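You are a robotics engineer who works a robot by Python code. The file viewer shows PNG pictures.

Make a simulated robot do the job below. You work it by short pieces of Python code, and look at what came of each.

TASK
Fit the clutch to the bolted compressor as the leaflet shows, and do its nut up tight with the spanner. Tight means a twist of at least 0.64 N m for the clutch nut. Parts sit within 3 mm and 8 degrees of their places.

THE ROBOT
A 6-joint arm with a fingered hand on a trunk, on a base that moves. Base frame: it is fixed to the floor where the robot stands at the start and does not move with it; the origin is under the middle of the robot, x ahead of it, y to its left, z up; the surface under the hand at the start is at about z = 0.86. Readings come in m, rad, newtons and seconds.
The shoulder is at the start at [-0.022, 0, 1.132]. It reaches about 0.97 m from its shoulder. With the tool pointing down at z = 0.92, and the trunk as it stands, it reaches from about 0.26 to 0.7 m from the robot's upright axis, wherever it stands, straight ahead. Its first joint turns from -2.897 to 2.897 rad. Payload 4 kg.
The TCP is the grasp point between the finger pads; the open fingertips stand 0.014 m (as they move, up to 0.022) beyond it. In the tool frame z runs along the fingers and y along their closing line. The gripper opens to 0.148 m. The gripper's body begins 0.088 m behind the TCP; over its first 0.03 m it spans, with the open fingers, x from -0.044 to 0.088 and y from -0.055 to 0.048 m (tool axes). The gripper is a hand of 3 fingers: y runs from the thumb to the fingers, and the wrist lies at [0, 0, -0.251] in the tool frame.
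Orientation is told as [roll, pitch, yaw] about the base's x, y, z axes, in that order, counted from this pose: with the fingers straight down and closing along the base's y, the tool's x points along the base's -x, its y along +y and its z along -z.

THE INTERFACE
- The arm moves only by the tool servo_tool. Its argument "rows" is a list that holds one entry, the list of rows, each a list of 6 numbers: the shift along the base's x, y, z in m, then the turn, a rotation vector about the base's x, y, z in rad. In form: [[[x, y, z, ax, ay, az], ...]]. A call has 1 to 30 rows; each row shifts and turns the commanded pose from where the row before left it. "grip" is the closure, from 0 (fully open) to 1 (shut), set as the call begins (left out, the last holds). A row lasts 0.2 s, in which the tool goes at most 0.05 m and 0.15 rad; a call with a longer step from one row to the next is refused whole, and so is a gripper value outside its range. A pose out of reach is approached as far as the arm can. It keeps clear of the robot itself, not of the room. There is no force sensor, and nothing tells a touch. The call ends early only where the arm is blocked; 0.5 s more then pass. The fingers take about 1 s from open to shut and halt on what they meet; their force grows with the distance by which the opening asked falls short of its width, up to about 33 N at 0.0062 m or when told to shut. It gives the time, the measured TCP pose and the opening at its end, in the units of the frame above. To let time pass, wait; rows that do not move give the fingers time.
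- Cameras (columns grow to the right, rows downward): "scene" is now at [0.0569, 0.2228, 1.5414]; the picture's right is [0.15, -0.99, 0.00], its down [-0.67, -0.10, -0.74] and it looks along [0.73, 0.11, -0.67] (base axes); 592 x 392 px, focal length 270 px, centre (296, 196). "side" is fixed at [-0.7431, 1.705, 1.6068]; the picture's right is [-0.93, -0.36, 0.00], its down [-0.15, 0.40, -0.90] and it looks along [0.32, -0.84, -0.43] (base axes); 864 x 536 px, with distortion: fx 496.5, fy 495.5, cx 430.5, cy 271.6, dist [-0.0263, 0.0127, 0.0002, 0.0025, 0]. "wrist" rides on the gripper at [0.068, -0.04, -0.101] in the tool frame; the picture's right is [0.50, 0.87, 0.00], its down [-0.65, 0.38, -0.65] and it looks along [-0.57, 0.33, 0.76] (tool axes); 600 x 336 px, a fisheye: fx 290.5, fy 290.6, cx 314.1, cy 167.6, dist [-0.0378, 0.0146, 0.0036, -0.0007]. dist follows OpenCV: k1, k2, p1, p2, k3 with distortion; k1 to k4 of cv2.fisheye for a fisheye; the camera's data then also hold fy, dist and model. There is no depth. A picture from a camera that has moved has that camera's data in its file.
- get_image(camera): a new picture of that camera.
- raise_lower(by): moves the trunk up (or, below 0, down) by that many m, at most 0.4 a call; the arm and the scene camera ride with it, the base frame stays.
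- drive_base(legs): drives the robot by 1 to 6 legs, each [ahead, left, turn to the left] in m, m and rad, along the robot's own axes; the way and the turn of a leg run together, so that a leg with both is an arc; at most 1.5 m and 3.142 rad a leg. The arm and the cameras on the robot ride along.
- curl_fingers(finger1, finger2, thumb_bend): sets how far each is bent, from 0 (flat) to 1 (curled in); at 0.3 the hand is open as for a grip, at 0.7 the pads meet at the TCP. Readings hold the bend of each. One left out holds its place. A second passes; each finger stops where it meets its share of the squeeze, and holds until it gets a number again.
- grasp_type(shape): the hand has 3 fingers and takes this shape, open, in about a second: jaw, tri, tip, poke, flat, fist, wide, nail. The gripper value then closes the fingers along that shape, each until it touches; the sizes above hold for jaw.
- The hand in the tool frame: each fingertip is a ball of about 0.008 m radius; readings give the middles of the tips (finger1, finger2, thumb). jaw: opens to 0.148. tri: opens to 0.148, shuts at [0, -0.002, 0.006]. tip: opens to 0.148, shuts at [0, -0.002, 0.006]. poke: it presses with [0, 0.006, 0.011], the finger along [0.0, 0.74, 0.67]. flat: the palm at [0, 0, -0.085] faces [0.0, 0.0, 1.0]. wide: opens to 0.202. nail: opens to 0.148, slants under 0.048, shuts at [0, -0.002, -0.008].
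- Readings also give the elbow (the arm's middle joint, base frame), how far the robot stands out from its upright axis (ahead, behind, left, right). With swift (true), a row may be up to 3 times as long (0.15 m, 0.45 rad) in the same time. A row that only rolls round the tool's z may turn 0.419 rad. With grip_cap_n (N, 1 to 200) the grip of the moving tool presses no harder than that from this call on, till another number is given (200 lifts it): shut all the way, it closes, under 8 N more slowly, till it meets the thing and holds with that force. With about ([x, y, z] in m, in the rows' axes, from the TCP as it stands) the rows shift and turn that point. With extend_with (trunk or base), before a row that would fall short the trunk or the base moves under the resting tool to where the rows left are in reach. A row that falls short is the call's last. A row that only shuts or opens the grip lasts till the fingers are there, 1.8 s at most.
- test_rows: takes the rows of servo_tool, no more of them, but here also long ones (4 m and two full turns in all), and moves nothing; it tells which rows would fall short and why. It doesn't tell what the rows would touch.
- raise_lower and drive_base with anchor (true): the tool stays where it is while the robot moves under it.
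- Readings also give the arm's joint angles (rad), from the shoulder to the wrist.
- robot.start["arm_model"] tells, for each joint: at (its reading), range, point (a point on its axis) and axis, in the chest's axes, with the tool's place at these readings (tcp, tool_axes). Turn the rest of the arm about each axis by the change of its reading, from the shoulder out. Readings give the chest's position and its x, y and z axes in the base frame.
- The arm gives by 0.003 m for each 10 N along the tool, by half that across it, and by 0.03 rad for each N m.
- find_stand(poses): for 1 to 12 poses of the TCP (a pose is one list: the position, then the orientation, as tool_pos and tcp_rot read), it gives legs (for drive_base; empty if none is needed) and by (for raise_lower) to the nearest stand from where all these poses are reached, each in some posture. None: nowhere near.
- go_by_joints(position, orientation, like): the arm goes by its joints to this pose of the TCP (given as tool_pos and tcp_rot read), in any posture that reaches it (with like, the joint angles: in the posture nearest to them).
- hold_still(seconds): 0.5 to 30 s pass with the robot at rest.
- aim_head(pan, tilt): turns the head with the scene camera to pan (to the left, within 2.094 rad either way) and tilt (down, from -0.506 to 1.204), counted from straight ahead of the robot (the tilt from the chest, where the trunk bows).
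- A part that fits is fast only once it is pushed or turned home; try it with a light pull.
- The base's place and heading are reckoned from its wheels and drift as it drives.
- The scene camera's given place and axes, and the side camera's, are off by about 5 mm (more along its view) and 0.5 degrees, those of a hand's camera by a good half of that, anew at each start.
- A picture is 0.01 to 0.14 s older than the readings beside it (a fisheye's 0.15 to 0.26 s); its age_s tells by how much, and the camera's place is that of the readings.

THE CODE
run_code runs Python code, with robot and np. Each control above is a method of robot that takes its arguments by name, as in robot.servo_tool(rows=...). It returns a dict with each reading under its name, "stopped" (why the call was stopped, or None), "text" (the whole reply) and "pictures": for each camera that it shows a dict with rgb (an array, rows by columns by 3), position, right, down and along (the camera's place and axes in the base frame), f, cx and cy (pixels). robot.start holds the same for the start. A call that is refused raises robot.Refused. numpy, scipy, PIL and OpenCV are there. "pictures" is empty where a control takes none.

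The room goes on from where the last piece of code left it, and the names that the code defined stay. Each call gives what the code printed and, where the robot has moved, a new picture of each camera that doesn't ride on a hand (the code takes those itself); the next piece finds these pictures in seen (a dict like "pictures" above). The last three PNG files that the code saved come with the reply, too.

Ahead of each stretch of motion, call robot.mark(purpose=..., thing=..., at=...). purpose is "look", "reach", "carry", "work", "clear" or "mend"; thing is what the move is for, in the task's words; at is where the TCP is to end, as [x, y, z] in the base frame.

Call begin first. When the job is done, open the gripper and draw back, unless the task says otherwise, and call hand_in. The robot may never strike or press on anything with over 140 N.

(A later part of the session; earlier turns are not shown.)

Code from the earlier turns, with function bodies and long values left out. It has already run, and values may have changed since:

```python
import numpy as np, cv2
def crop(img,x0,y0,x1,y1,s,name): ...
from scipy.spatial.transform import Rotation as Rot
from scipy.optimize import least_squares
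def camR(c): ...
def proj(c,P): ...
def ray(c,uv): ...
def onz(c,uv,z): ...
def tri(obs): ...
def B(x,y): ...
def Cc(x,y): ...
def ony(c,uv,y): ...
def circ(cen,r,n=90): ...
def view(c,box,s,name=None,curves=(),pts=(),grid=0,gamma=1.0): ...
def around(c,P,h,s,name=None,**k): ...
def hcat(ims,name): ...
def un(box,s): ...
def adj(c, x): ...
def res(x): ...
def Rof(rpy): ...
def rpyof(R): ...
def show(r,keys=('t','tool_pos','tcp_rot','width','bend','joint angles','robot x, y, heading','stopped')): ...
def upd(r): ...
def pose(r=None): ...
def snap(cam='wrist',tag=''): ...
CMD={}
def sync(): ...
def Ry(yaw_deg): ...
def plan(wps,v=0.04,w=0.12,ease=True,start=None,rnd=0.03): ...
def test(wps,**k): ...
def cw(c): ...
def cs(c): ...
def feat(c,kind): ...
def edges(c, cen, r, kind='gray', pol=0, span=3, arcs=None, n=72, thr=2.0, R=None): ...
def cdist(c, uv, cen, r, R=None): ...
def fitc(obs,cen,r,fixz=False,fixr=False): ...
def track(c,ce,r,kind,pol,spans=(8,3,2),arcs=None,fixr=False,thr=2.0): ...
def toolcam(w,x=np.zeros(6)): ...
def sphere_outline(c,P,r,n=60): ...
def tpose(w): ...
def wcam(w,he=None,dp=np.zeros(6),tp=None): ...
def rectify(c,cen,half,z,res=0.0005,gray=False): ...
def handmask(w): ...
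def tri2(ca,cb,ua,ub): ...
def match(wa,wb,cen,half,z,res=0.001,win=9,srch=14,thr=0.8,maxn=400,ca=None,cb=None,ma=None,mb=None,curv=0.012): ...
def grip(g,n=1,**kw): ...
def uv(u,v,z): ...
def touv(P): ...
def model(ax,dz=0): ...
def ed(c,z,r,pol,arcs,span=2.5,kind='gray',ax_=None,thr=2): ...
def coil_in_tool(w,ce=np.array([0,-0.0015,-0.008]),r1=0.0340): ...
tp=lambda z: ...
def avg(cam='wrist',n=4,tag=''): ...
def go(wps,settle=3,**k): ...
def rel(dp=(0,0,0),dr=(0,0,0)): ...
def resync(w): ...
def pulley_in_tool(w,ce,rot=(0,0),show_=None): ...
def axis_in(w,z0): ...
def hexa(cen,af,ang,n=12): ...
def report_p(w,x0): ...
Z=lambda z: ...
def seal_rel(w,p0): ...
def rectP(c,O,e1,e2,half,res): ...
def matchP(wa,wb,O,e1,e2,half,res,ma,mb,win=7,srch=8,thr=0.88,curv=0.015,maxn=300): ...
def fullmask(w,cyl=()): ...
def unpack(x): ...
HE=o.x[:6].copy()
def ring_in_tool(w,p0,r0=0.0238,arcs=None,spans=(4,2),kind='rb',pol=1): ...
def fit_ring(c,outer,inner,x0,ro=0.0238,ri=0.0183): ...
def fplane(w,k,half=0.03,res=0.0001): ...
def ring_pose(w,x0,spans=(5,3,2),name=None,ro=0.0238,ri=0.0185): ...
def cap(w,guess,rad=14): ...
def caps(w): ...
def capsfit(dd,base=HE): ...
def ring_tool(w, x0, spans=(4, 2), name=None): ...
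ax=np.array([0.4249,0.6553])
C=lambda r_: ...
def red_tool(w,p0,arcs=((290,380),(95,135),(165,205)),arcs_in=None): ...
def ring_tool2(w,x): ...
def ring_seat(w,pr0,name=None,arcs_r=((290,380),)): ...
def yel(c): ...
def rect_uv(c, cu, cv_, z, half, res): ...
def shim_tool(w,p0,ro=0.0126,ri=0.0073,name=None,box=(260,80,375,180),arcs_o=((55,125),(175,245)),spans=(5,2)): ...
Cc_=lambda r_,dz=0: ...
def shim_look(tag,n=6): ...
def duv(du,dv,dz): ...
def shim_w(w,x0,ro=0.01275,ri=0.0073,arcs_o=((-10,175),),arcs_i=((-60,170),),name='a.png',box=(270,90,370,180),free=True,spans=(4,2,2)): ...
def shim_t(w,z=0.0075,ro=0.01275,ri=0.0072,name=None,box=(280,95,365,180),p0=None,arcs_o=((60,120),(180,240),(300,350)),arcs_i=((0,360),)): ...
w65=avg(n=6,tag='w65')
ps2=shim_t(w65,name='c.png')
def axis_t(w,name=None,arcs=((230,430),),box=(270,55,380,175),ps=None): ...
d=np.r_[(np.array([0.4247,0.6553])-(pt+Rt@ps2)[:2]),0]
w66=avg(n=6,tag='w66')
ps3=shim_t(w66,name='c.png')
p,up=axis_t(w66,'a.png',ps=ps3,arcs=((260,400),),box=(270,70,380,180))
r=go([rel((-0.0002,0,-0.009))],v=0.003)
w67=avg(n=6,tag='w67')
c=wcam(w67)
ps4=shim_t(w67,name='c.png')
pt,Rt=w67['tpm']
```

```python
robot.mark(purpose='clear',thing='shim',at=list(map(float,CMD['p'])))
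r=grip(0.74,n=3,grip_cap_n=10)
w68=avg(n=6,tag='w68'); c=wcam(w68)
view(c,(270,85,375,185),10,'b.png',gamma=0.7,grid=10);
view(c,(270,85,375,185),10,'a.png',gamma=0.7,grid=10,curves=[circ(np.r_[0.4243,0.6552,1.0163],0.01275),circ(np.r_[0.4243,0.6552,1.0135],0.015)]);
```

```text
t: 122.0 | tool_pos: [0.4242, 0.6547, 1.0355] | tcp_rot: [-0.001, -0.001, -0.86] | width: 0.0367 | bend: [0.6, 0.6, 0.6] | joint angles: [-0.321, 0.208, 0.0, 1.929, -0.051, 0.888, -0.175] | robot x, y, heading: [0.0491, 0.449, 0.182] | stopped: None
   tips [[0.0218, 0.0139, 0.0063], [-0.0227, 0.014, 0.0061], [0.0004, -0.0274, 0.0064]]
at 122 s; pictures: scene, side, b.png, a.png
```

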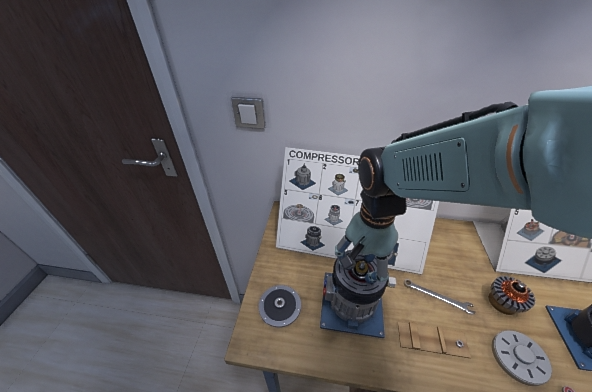

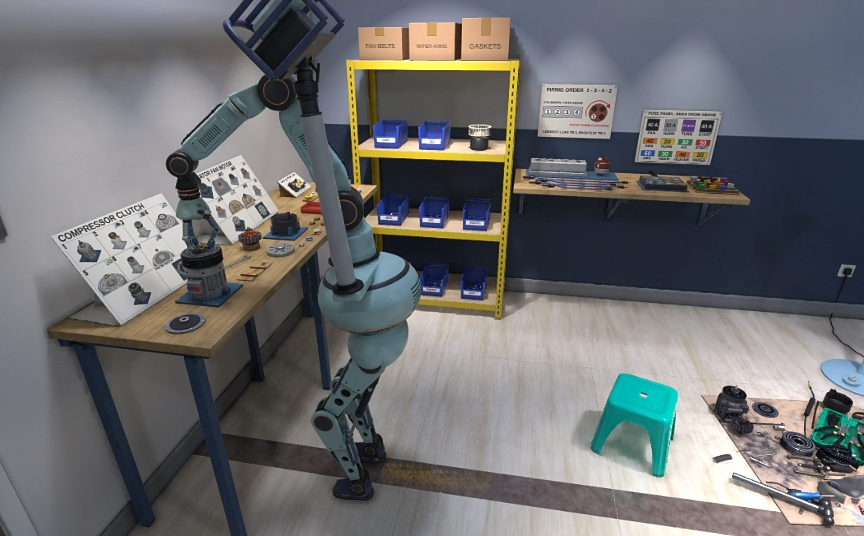

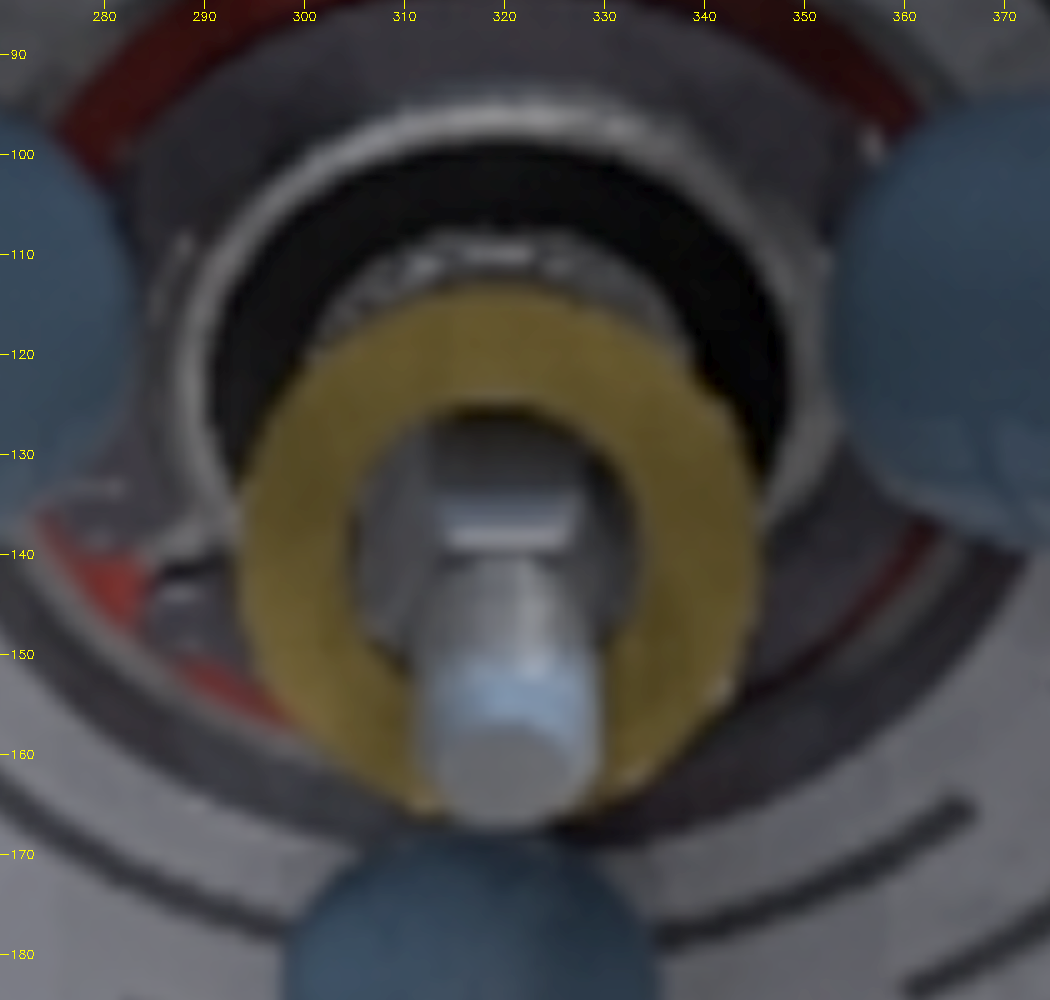

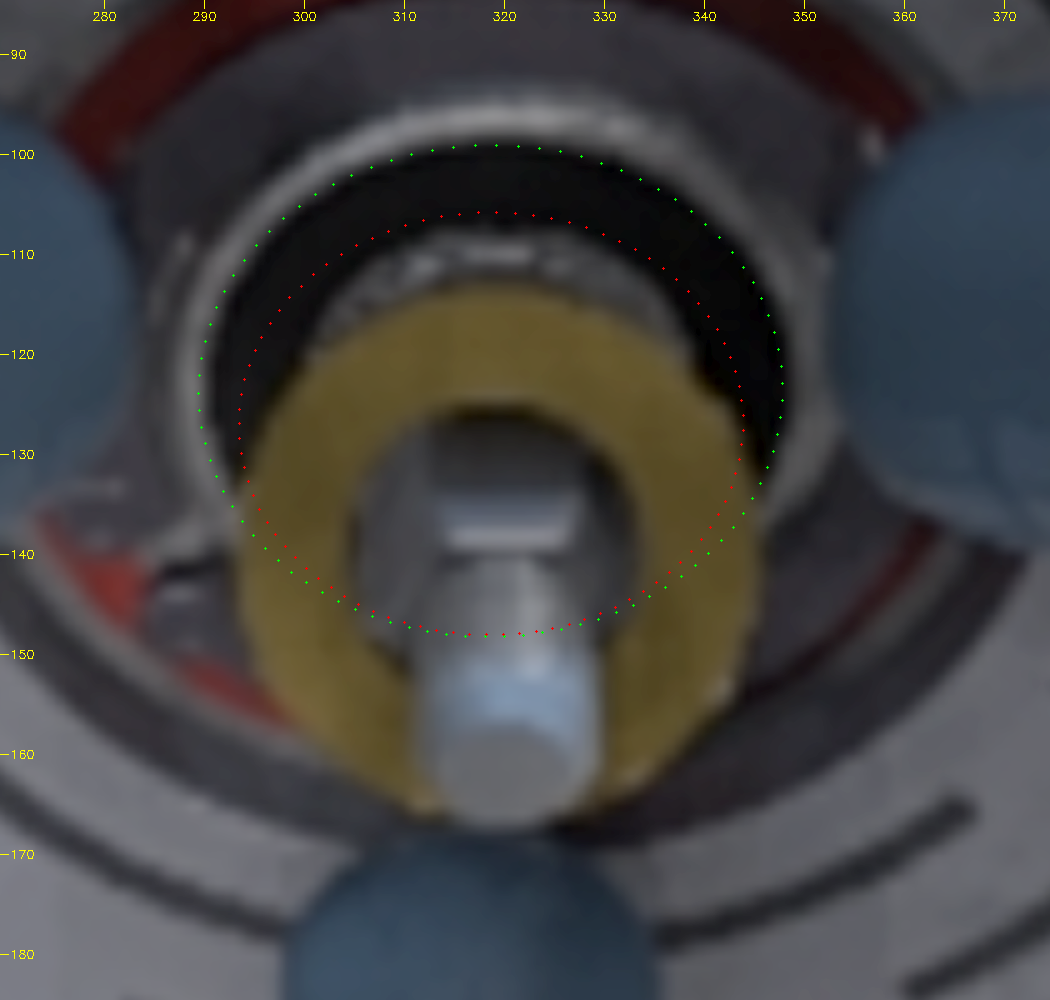

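```python
c=wcam(w68); pt,Rt=w68['tpm']
p,up=axis_t(w68,None,arcs=((260,400),))
axn=(pt+Rt@p)[:2]; print(axn)
cd=(c['position'][:2]-axn); cd/=np.linalg.norm(cd); print('camera dir',cd)
y=yel(c)
x=np.r_[axn+cd*0.0007,1.029,-0.45*cd[1],0.45*cd[0]]
az=np.degrees(np.arctan2(cd[1],cd[0]))
for sp in (4,2,2):
    R=Rot.from_rotvec([x[3],x[4],0]).as_matrix()
    eo=edges(y,x[:3],0.01275,'gray',-1,sp,[(az-155,az+155)],thr=3,R=R); ei=edges(y,x[:3],0.0071,'gray',1,sp,[(az-125,az+125)],thr=3,R=R)
    def f(z):
        R=Rot.from_rotvec([z[3],z[4],0]).as_matrix()
        return np.r_[cdist(c,eo,z[:3],0.01275,R),cdist(c,ei,z[:3],0.0071,R),3*(z[:2]-axn-cd*0.0005)/0.0005]
    o=least_squares(f,x,loss='soft_l1',f_scale=0.4,x_scale=[1e-3]*3+[.05]*2); x=o.x
print(x,np.degrees(np.linalg.norm(x[3:])),np.median(np.abs(o.fun)))
R=Rot.from_rotvec([x[3],x[4],0]).as_matrix(); cc=lambda r,n: x[:3]+circ((0,0,0),r,n)@R.T
print('rim z',cc(0.01275,90)[:,2].min(),cc(0.01275,90)[:,2].max())
view(c,(280,95,365,180),12,'a.png',gamma=0.7,grid=10,curves=[cc(0.01275,90),cc(0.0071,60),hexa(np.r_[axn,1.030],0.012,280.7),hexa(np.r_[axn,1.034],0.009,280.7),circ(np.r_[axn,1.0435],0.004,30)]);
```

```text
seal in tool free z [0.0011 0.0005 0.0216] | fixed z [0.0013 0.0004 0.0212] r 0.01496 29  world [0.4238 0.6558 1.0135]
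[0.4238 0.6558]
camera dir [-0.9529  0.3034]
[ 0.4232  0.6555  1.029   0.0558 -0.5278] 30.410476060623456 0.3940458184667226
rim z 1.022500776014684 1.0354010804400908
at 122 s; pictures: a.png
```

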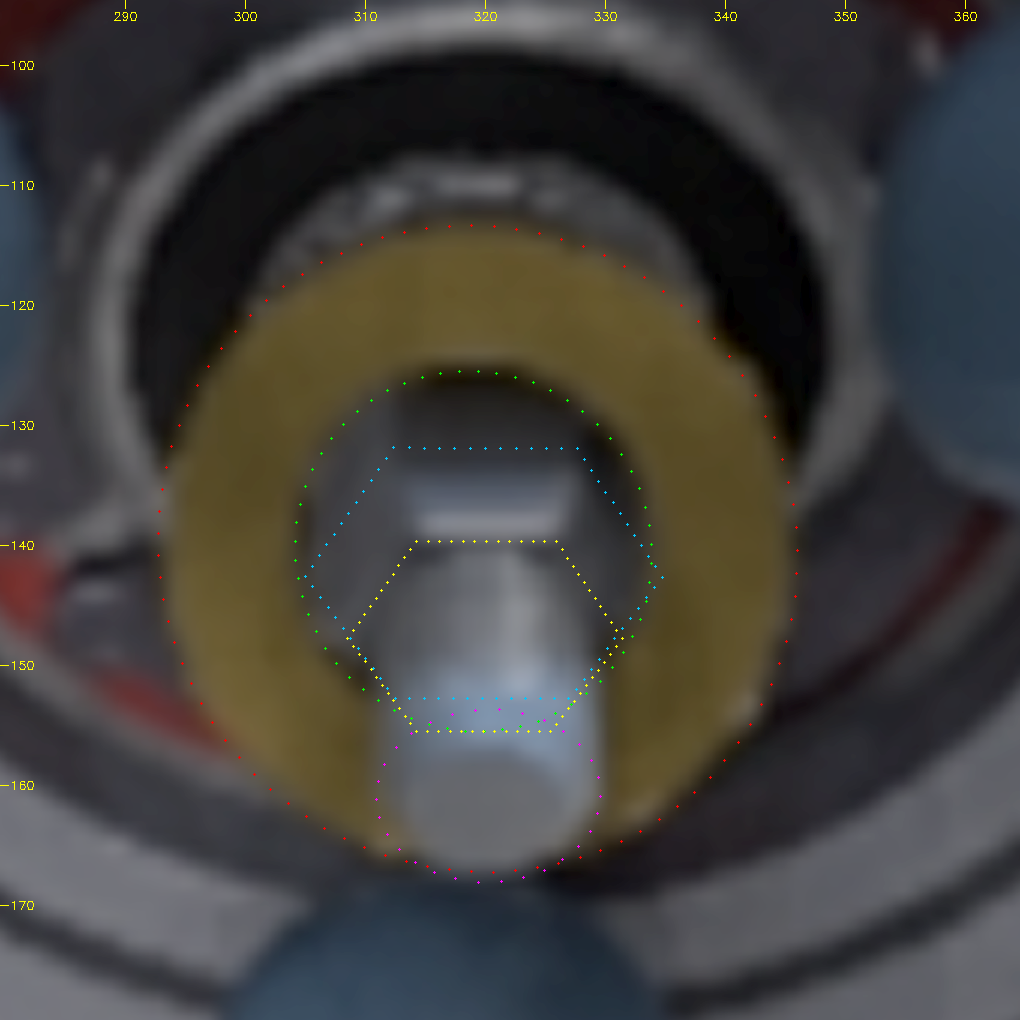

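```python
resync(w68)
tg=np.array([0.4241,0.6556,1.0425])
robot.mark(purpose='mend',thing='shim',at=list(map(float,tg)))
r=go([(tg+[0,0,0.0105],None)],v=0.012,settle=1,quiet=True)
r=grip(0.925,n=2)
r=go([(tg,None)],v=0.0025); print(r['fingertips'])
w69=avg(n=6,tag='w69'); c=wcam(w69)
view(c,(270,85,375,185),10,'b.png',gamma=0.7,grid=10);
view(c,(270,85,375,185),10,'a.png',gamma=0.7,grid=10,curves=[circ(np.r_[0.424,0.6555,1.0163],0.01275),circ(np.r_[0.424,0.6555,1.0135],0.015)]);
```

```text
t: 124.5 | tool_pos: [0.4228, 0.6557, 1.0519] | tcp_rot: [-0.001, -0.001, -0.86] | width: 0.0111 | bend: [0.69, 0.69, 0.67] | joint angles: [-0.325, 0.183, 0.0, 1.906, -0.051, 0.935, -0.171] | robot x, y, heading: [0.0491, 0.449, 0.182] | stopped: None
   tips [[0.0088, 0.006, 0.0048], [-0.011, 0.0051, 0.0046], [0.0006, -0.0125, 0.0045]]
t: 126.8 | tool_pos: [0.424, 0.6557, 1.0432] | tcp_rot: [-0.001, -0.001, -0.86] | width: 0.0107 | bend: [0.67, 0.66, 0.67] | joint angles: [-0.323, 0.195, 0.0, 1.92, -0.051, 0.908, -0.171] | robot x, y, heading: [0.0491, 0.4489, 0.182] | stopped: None
   err mm [-0.1  0.1  0.7] rot mrad [-1. -0.  1.]
[[0.012, 0.0072, 0.0062], [-0.0129, 0.0069, 0.0069], [0.0002, -0.0139, 0.0056]]
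at 127 s; pictures: scene, side, b.png, a.png
```

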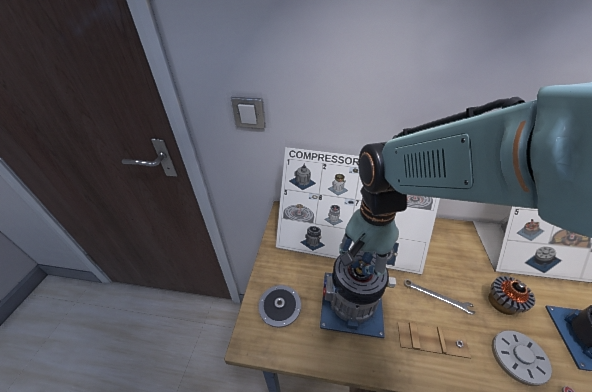

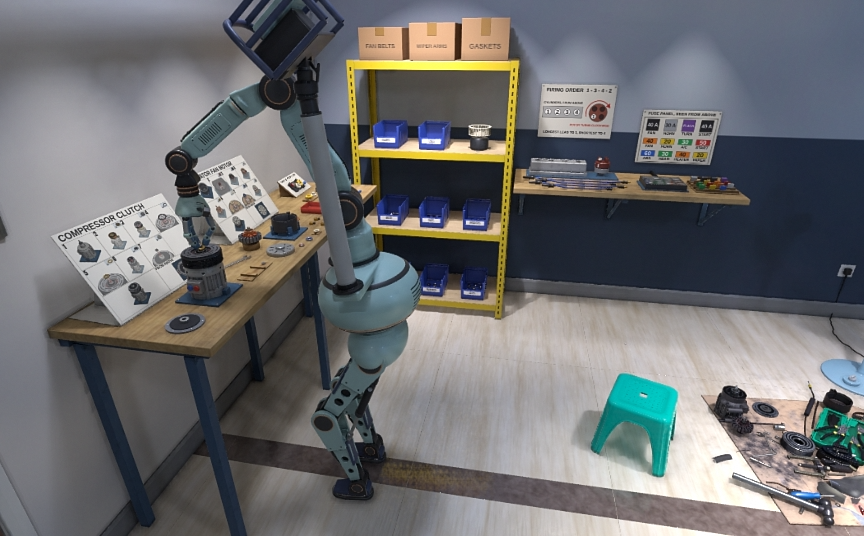

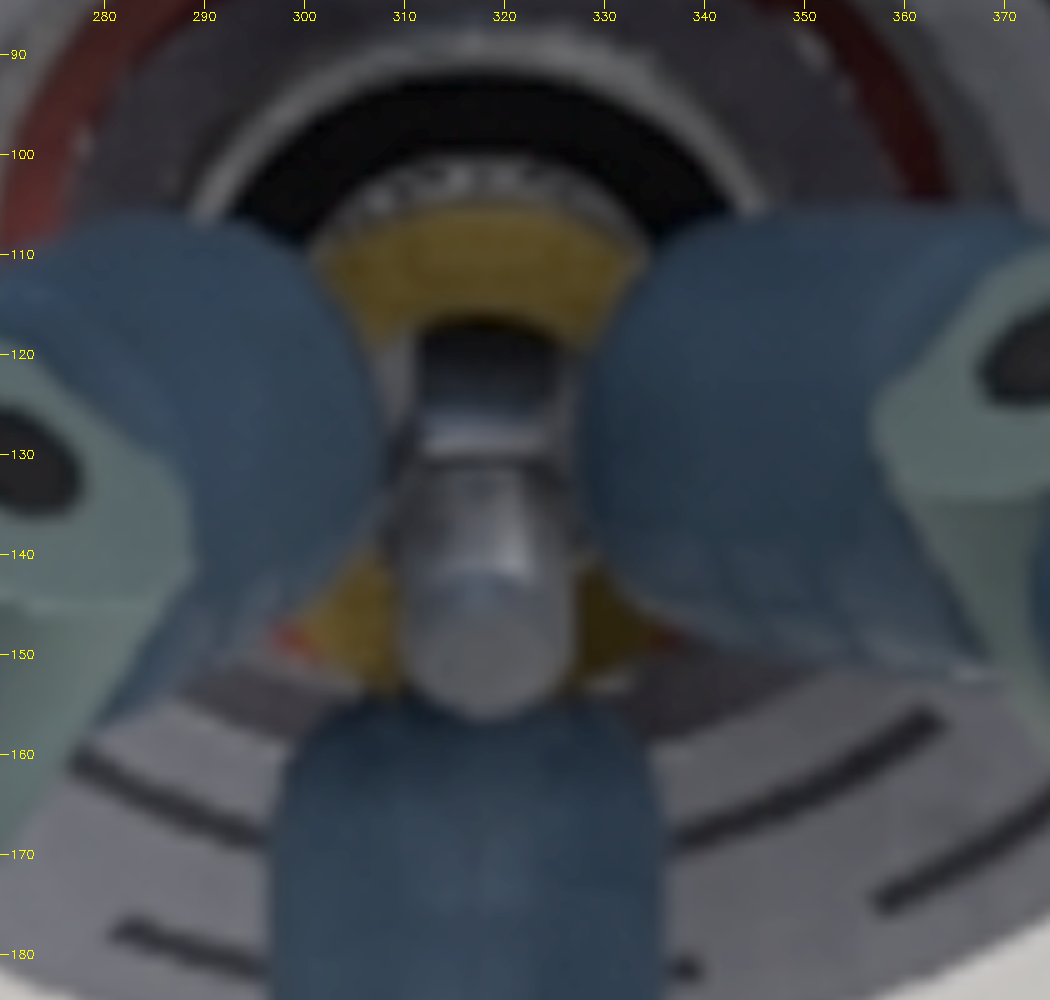

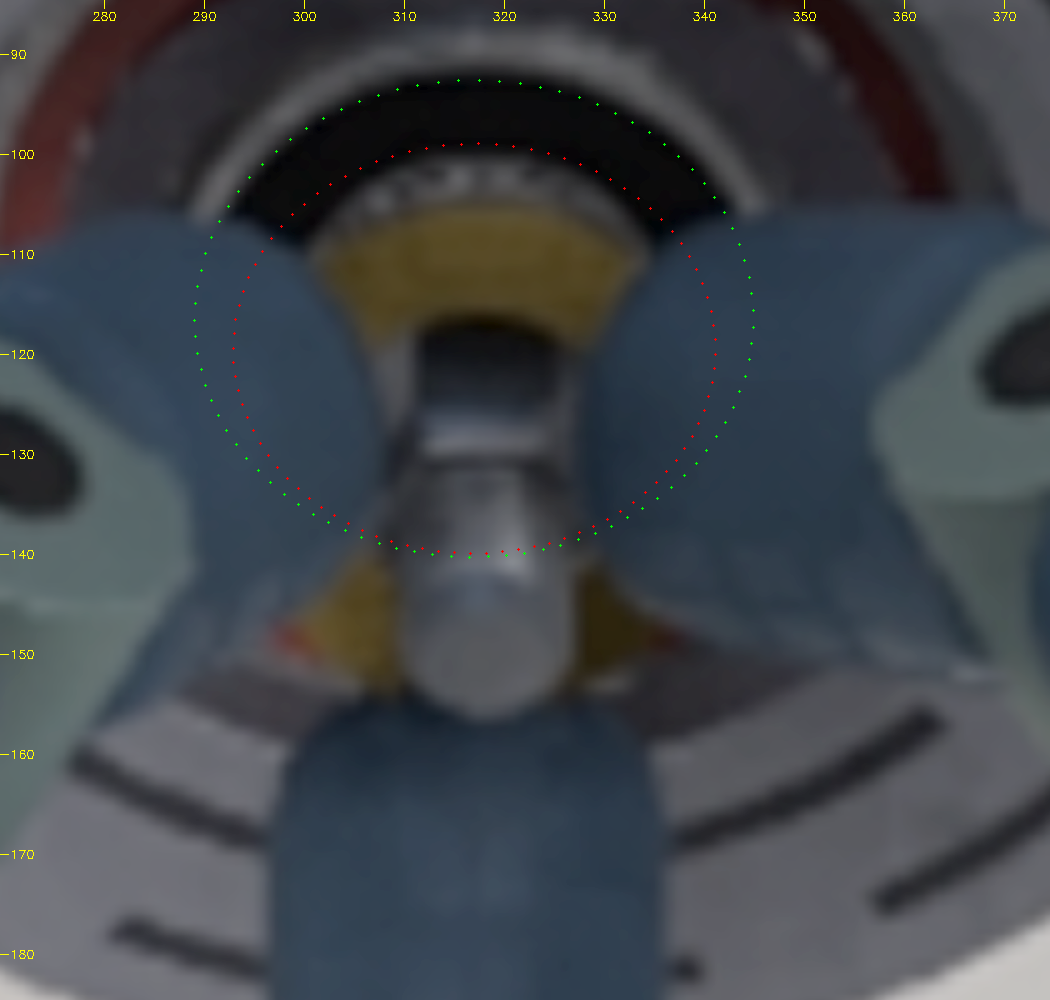

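```python
c=wcam(w69); pt,Rt=w69['tpm']
p,up=axis_t(w69,None,arcs=((280,380),)); axn=(pt+Rt@p)[:2]
eo=np.array([(303,110),(308,107),(313,105.6),(318,105.3),(324,105.8),(329,107.6),(333,110.5),(299.5,146.5),(302,150),(306,153.5),(330,152),(333.5,149)])
ei=np.array([(306,120),(310,117.3),(314,116.2),(318,116),(322,116.5),(327,118.7),(308,142),(328,141)])
def f(z):
    R=Rot.from_rotvec([z[3],z[4],0]).as_matrix()
    return np.r_[cdist(c,eo,z[:3],0.01275,R),cdist(c,ei,z[:3],0.0071,R),3*(z[:2]-axn)/0.0005]
o=least_squares(f,np.r_[axn,1.025,0,-0.2],loss='soft_l1',f_scale=0.4,x_scale=[1e-3]*3+[.05]*2); x=o.x
print(x,np.degrees(np.linalg.norm(x[3:])),o.fun.round(1))
R=Rot.from_rotvec([x[3],x[4],0]).as_matrix(); cc=lambda r,n: x[:3]+circ((0,0,0),r,n)@R.T
print('rim z',cc(0.01275,90)[:,2].min(),cc(0.01275,90)[:,2].max(),[ (pt+Rt@np.array(t)) for t in w69['tips']])
view(c,(280,90,365,175),12,'a.png',gamma=0.6,grid=10,curves=[cc(0.01275,90),cc(0.0071,60),hexa(np.r_[axn,1.030],0.012,280.7)]);
```

```text
seal in tool free z [0.0001 0.0001 0.0307] | fixed z [ 0.0009 -0.0004  0.0292] r 0.01483 21  world [0.4231 0.6562 1.0135]
[ 0.4231  0.6562  1.0277 -0.1665 -0.3467] 22.033950968614644 [ 0.4  0.2  0.2  0.4  0.2  0.2  0.6  1.1  0.1 -0.8 -0.   0.5 -1.5 -1.1 -0.6 -0.3 -0.4 -0.7 -1.  -0.7 -0.  -0.1]
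rim z 1.022936252119646 1.032498761484469 [array([0.4216, 0.6695, 1.0365]), array([0.4377, 0.6505, 1.0358]), array([0.4134, 0.6468, 1.0371])]
at 127 s; pictures: a.png
```

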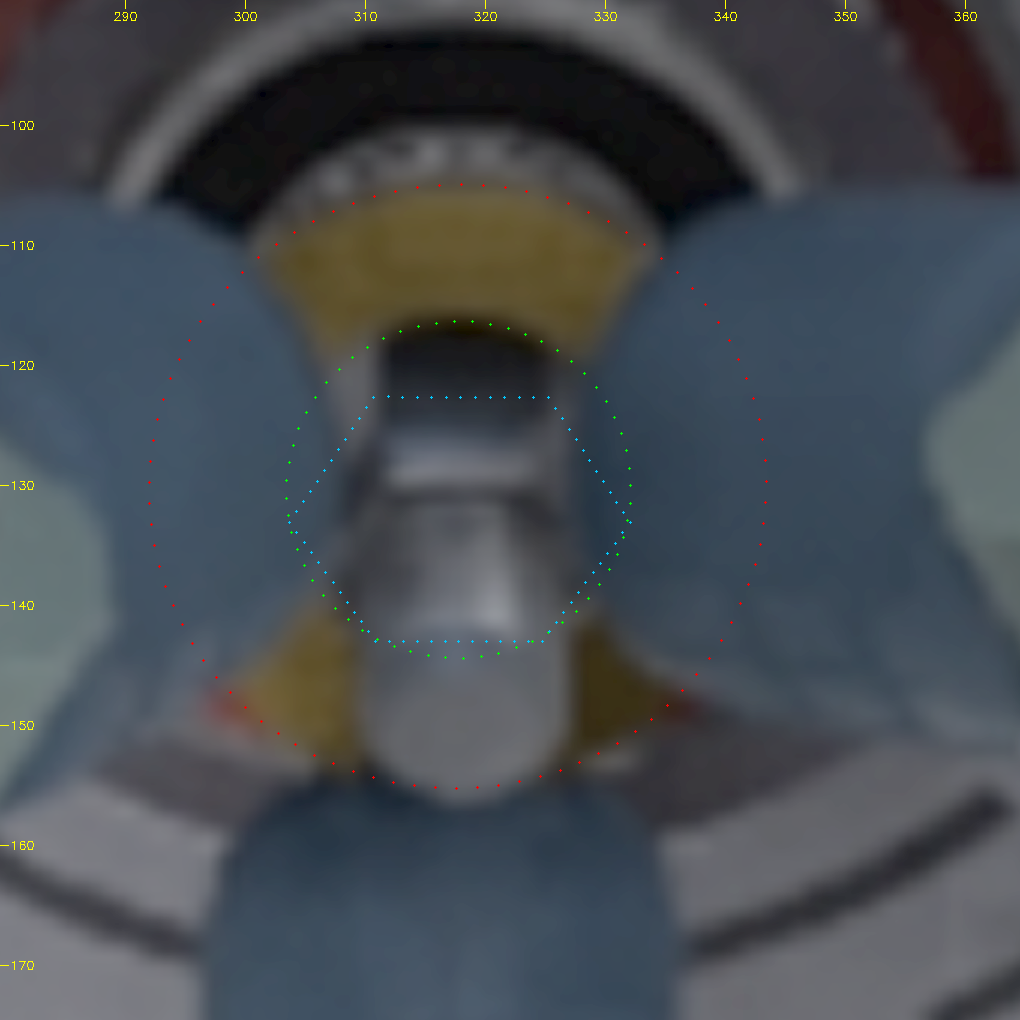

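```python
robot.mark(purpose='mend',thing='shim',at=list(map(float,tg-[0,0,0.0045])))
r=go([rel((-0.0005,0.0003,-0.0045))],v=0.0015); print(r['fingertips'])
w70=avg(n=6,tag='w70'); c=wcam(w70)
view(c,(270,85,375,185),10,'a.png',gamma=0.7,grid=10,curves=[circ(np.r_[0.4237,0.6558,1.0163],0.01275),circ(np.r_[0.4237,0.6558,1.0135],0.015)]);
```

```text
t: 129.1 | tool_pos: [0.4256, 0.6557, 1.0383] | tcp_rot: [0.0, -0.001, -0.86] | width: 0.0108 | bend: [0.67, 0.66, 0.67] | joint angles: [-0.321, 0.201, 0.0, 1.925, -0.051, 0.897, -0.173] | robot x, y, heading: [0.0491, 0.449, 0.182] | stopped: None
   err mm [ 2.  -0.2  0.3] rot mrad [-0. -1.  1.]
[[0.012, 0.0072, 0.0062], [-0.0123, 0.0079, 0.0068], [0.0002, -0.0139, 0.0056]]
at 129 s; pictures: scene, side, a.png
```

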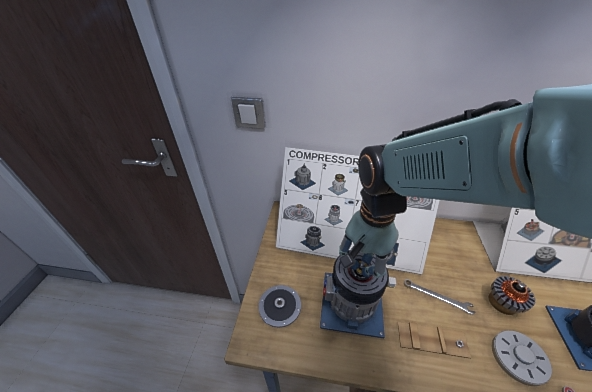

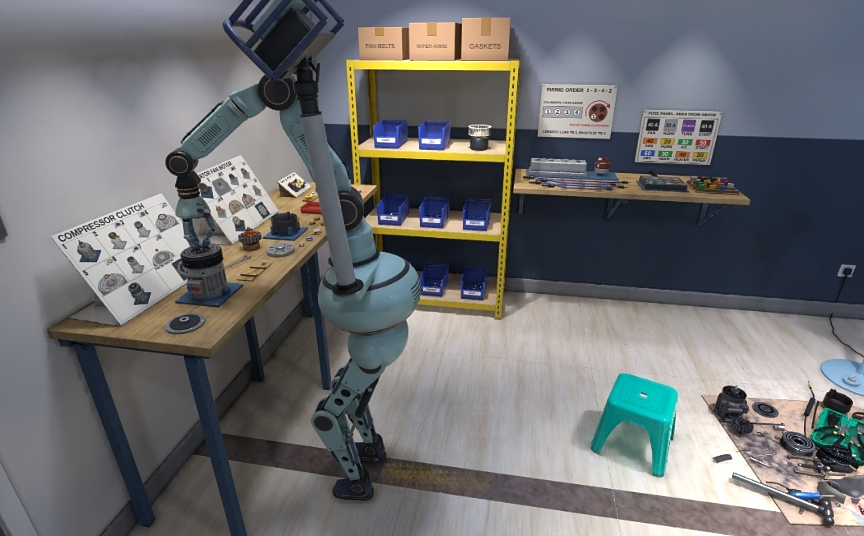

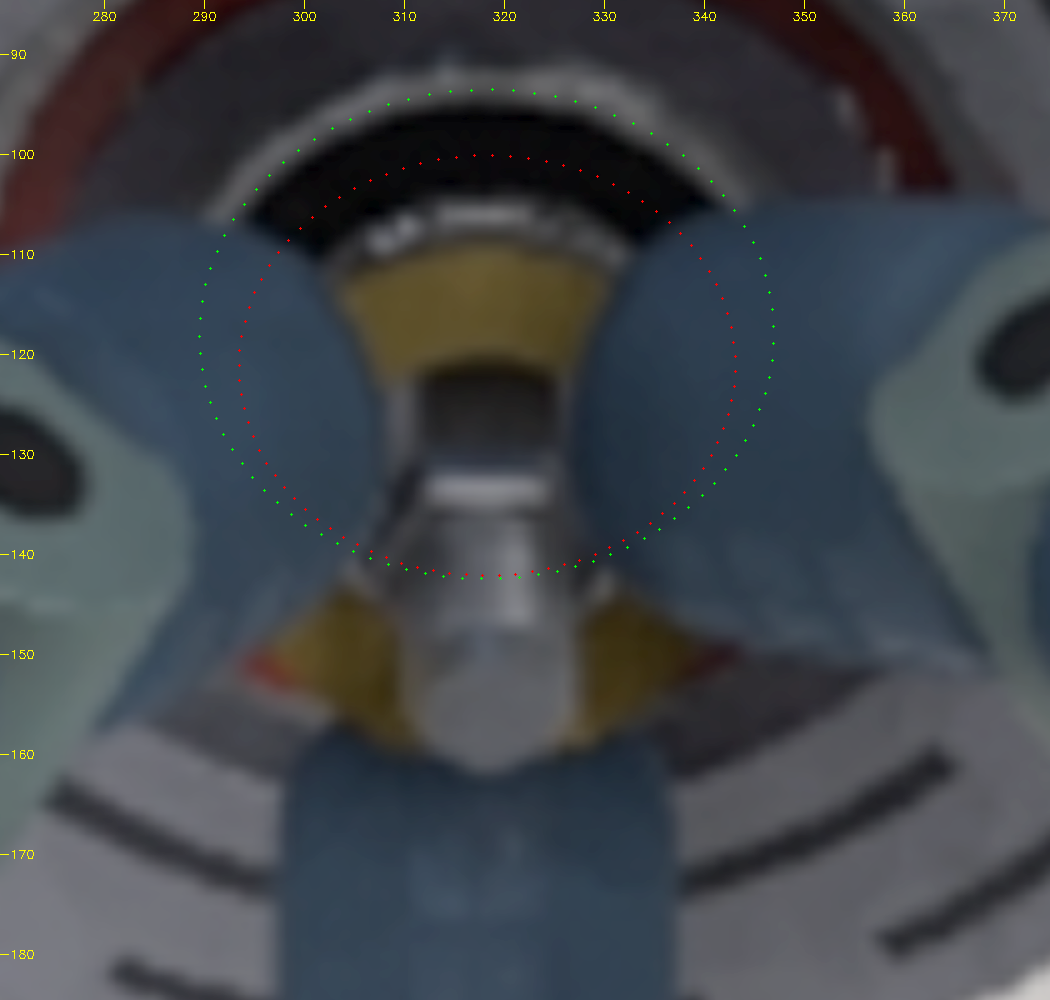

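```python
axs=np.array([0.4240,0.6557]); d2=np.array([np.cos(np.radians(341)),np.sin(np.radians(341)),0])
def Pq(rad,zc,A=None): return np.r_[axs if A is None else A,zc+0.006]+d2*(rad-0.0173)
robot.mark(purpose='mend',thing='shim',at=list(map(float,Pq(0.0173,1.036))))
r=grip(0.83,n=1)
r=go([rel((0,0,0.011)),(Pq(0.0150,1.0485),None)],v=0.008,settle=0,quiet=True)
r=go([(Pq(0.0128,1.0475),None)],v=0.002,grip=0.875); print(r['fingertips'])
w71=avg(n=6,tag='w71'); c=wcam(w71); pt,Rt=w71['tpm']
p,up=axis_t(w71,'b.png',arcs=((260,400),)); axn=(pt+Rt@p)[:2]
t2=pt+Rt@np.array(w71['tips'][1]); print('finger2 radial',(t2[:2]-axn)@d2[:2],'side',np.cross(d2[:2],t2[:2]-axn),'z',t2[2])
view(c,(275,75,370,175),10,'a.png',gamma=0.6,grid=10);
```

```text
t: 130.0 | tool_pos: [0.422, 0.6548, 1.0379] | tcp_rot: [-0.001, -0.001, -0.86] | width: 0.0267 | bend: [0.63, 0.65, 0.63] | joint angles: [-0.323, 0.201, 0.0, 1.929, -0.051, 0.897, -0.171] | robot x, y, heading: [0.0491, 0.449, 0.182] | stopped: None
   tips [[0.0177, 0.0111, 0.0062], [-0.0159, 0.0092, 0.0043], [-0.0002, -0.0211, 0.0056]]
t: 132.5 | tool_pos: [0.4186, 0.6568, 1.0546] | tcp_rot: [-0.001, -0.001, -0.86] | width: 0.0181 | bend: [0.65, 0.65, 0.65] | joint angles: [-0.332, 0.176, 0.0, 1.915, -0.051, 0.935, -0.166] | robot x, y, heading: [0.0491, 0.449, 0.182] | stopped: None
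   err mm [-1.1 -0.4  1.1] rot mrad [-1. -0.  1.]
[[0.0138, 0.0079, 0.0055], [-0.0151, 0.0081, 0.0066], [-0.0004, -0.017, 0.0059]]
seal in tool free z [-0.0029  0.002   0.0401] | fixed z [-0.0032  0.0021  0.0407] r 0.01506 29  world [0.4235 0.6552 1.0135]
finger2 radial 0.013279664990712625 side -0.0007765814555648056 z 1.0476296255961475
at 132 s; pictures: scene, side, b.png, a.png
```

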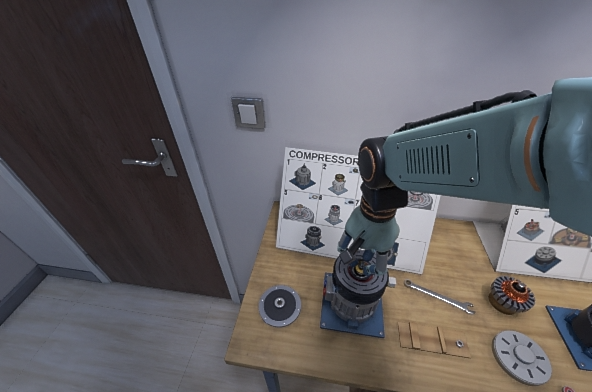

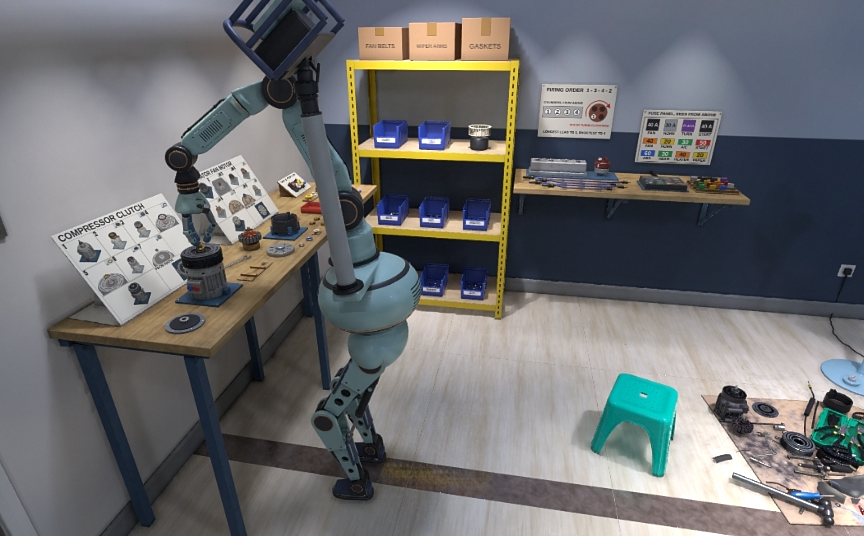

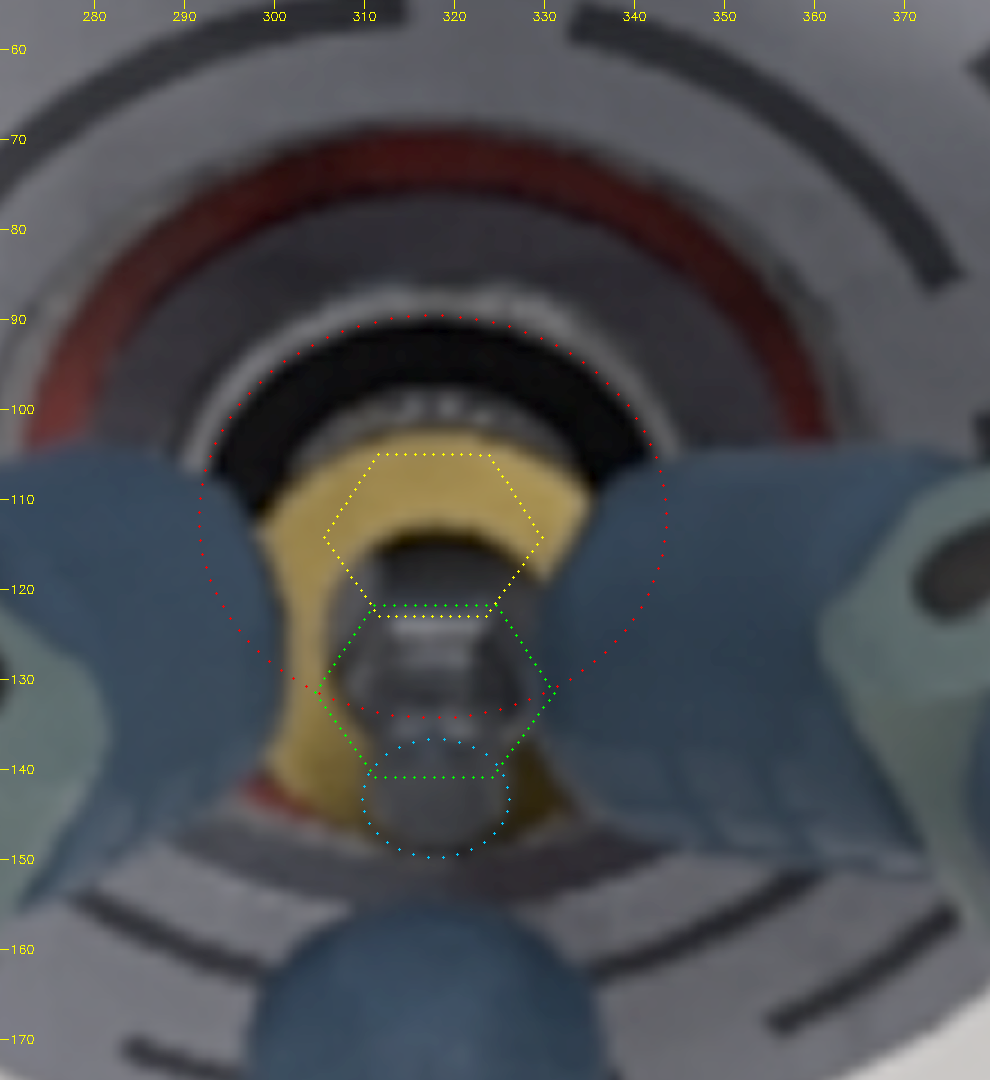

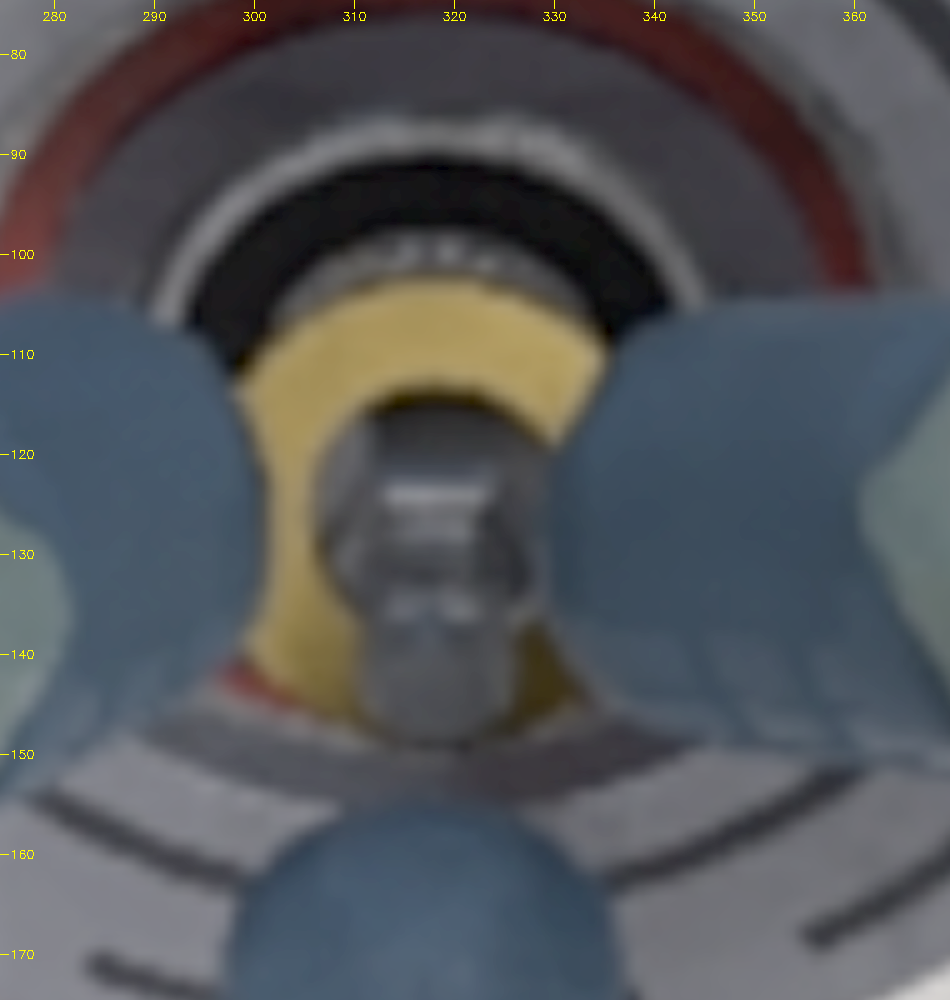

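```python
r=go([(Pq(0.0125,1.0436),None),(Pq(0.0147,1.0413),None),(Pq(0.0166,1.0388),None),(Pq(0.0173,1.036),None)],v=0.002); print(r['fingertips'])
w72=avg(n=6,tag='w72'); c=wcam(w72); pt,Rt=w72['tpm']
p,up=axis_t(w72,None,arcs=((280,380),)); axn=(pt+Rt@p)[:2]
view(c,(270,85,375,185),10,'a.png',gamma=0.7,grid=10,curves=[circ(np.r_[axn,1.0163],0.01275),circ(np.r_[axn,1.0135],0.015)]);
```

```text
t: 134.7 | tool_pos: [0.4243, 0.6557, 1.0423] | tcp_rot: [-0.001, -0.001, -0.86] | width: 0.0178 | bend: [0.65, 0.65, 0.65] | joint angles: [-0.325, 0.197, 0.0, 1.92, -0.051, 0.909, -0.171] | robot x, y, heading: [0.0491, 0.4489, 0.182] | stopped: None
   err mm [0.3 0.  0.3] rot mrad [-1. -0.  1.]
[[0.0138, 0.0079, 0.0055], [-0.0151, 0.0081, 0.0066], [-0.0004, -0.017, 0.0059]]
seal in tool free z [-0.0015  0.0007  0.0323] | fixed z [ 0.0003 -0.0004  0.029 ] r 0.01464 21  world [0.4239 0.6556 1.0135]
at 135 s; pictures: scene, side, a.png
```

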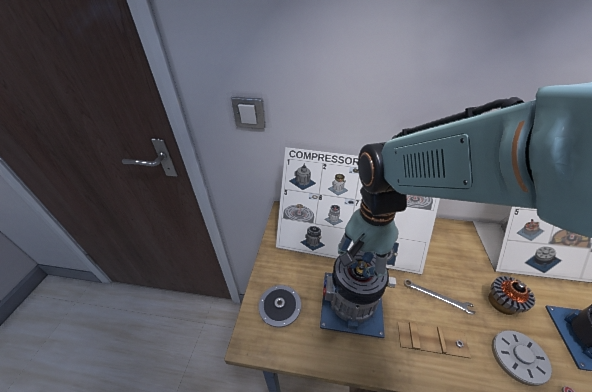

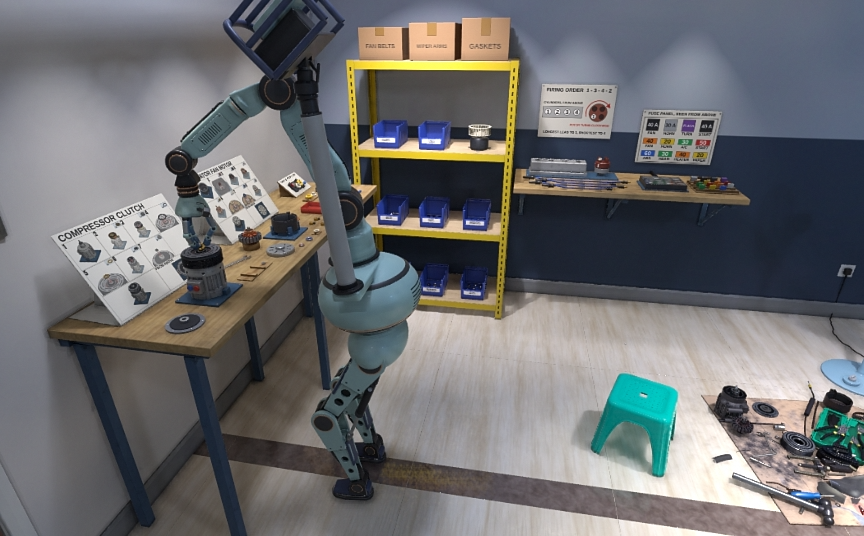

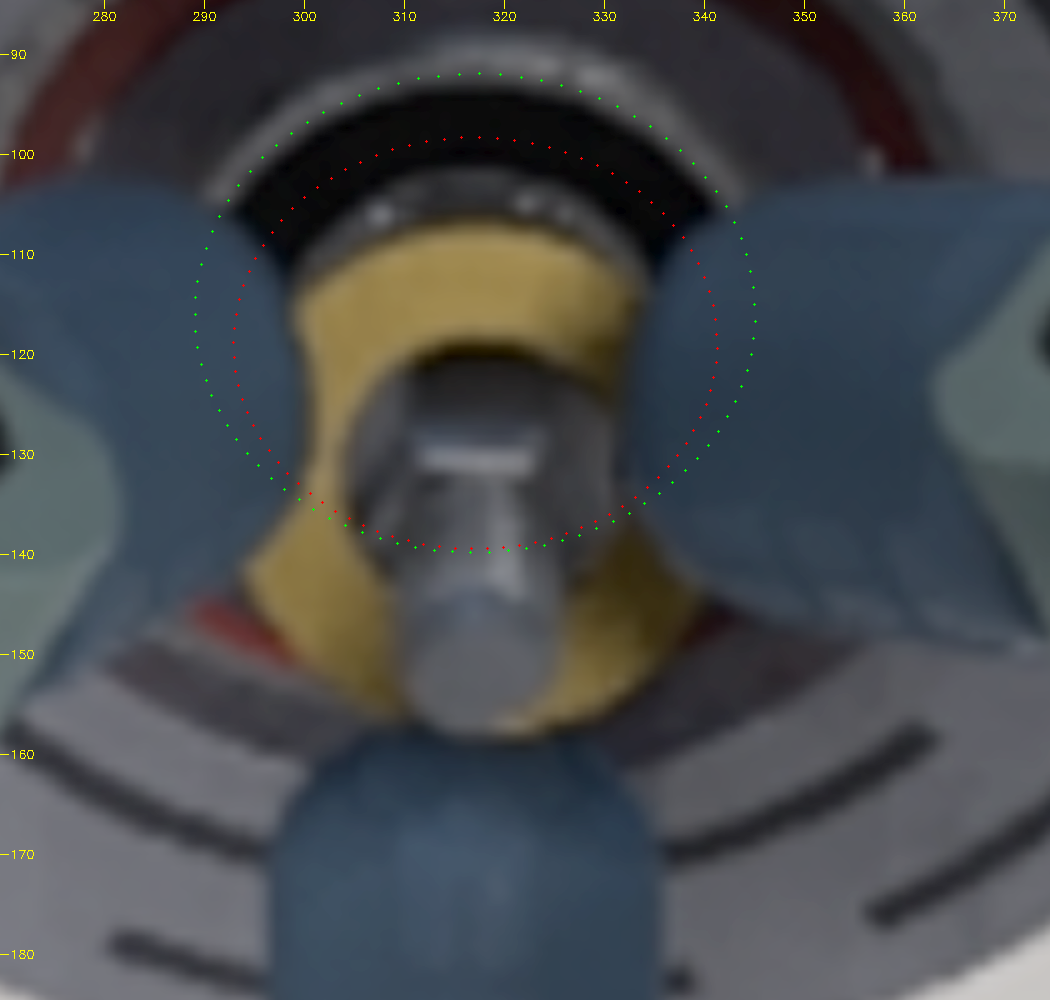

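```python
tg=np.r_[axs,1.0283]
robot.mark(purpose='mend',thing='shim',at=list(map(float,tg)))
r=grip(0.805,n=1)
r=go([(tg,None)],v=0.006); print(r['fingertips'])
w73=avg(n=6,tag='w73'); c=wcam(w73); pt,Rt=w73['tpm']
p,up=axis_t(w73,None,arcs=((280,380),)); axn=(pt+Rt@p)[:2]
view(c,(270,90,375,190),10,'a.png',gamma=0.7,grid=10,curves=[circ(np.r_[axn,1.0135],0.015)]+[sphere_outline(c,pt+Rt@np.array(t),0.008) for t in w73['tips']]);
```

```text
t: 135.3 | tool_pos: [0.4242, 0.6558, 1.0423] | tcp_rot: [-0.001, -0.001, -0.86] | width: 0.0278 | bend: [0.62, 0.62, 0.63] | joint angles: [-0.325, 0.197, 0.0, 1.92, -0.051, 0.909, -0.171] | robot x, y, heading: [0.0491, 0.449, 0.182] | stopped: None
   tips [[0.0191, 0.0105, 0.0056], [-0.0187, 0.0111, 0.0054], [0.0, -0.0222, 0.006]]
t: 136.8 | tool_pos: [0.4256, 0.6571, 1.0261] | tcp_rot: [-0.001, -0.001, -0.86] | width: 0.0276 | bend: [0.62, 0.62, 0.63] | joint angles: [-0.323, 0.22, 0.0, 1.934, -0.052, 0.873, -0.169] | robot x, y, heading: [0.0491, 0.4489, 0.182] | stopped: None
   err mm [ 1.6  1.4 -2.2] rot mrad [-1. -0.  1.]
[[0.0191, 0.0105, 0.0056], [-0.0187, 0.0111, 0.0054], [0.0, -0.0222, 0.006]]
seal in tool free z [-0.0011 -0.0003  0.0169] | fixed z [ 0.0008 -0.0014  0.0136] r 0.0146 21  world [0.4236 0.6559 1.0135]
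at 137 s; pictures: scene, side, a.png
```

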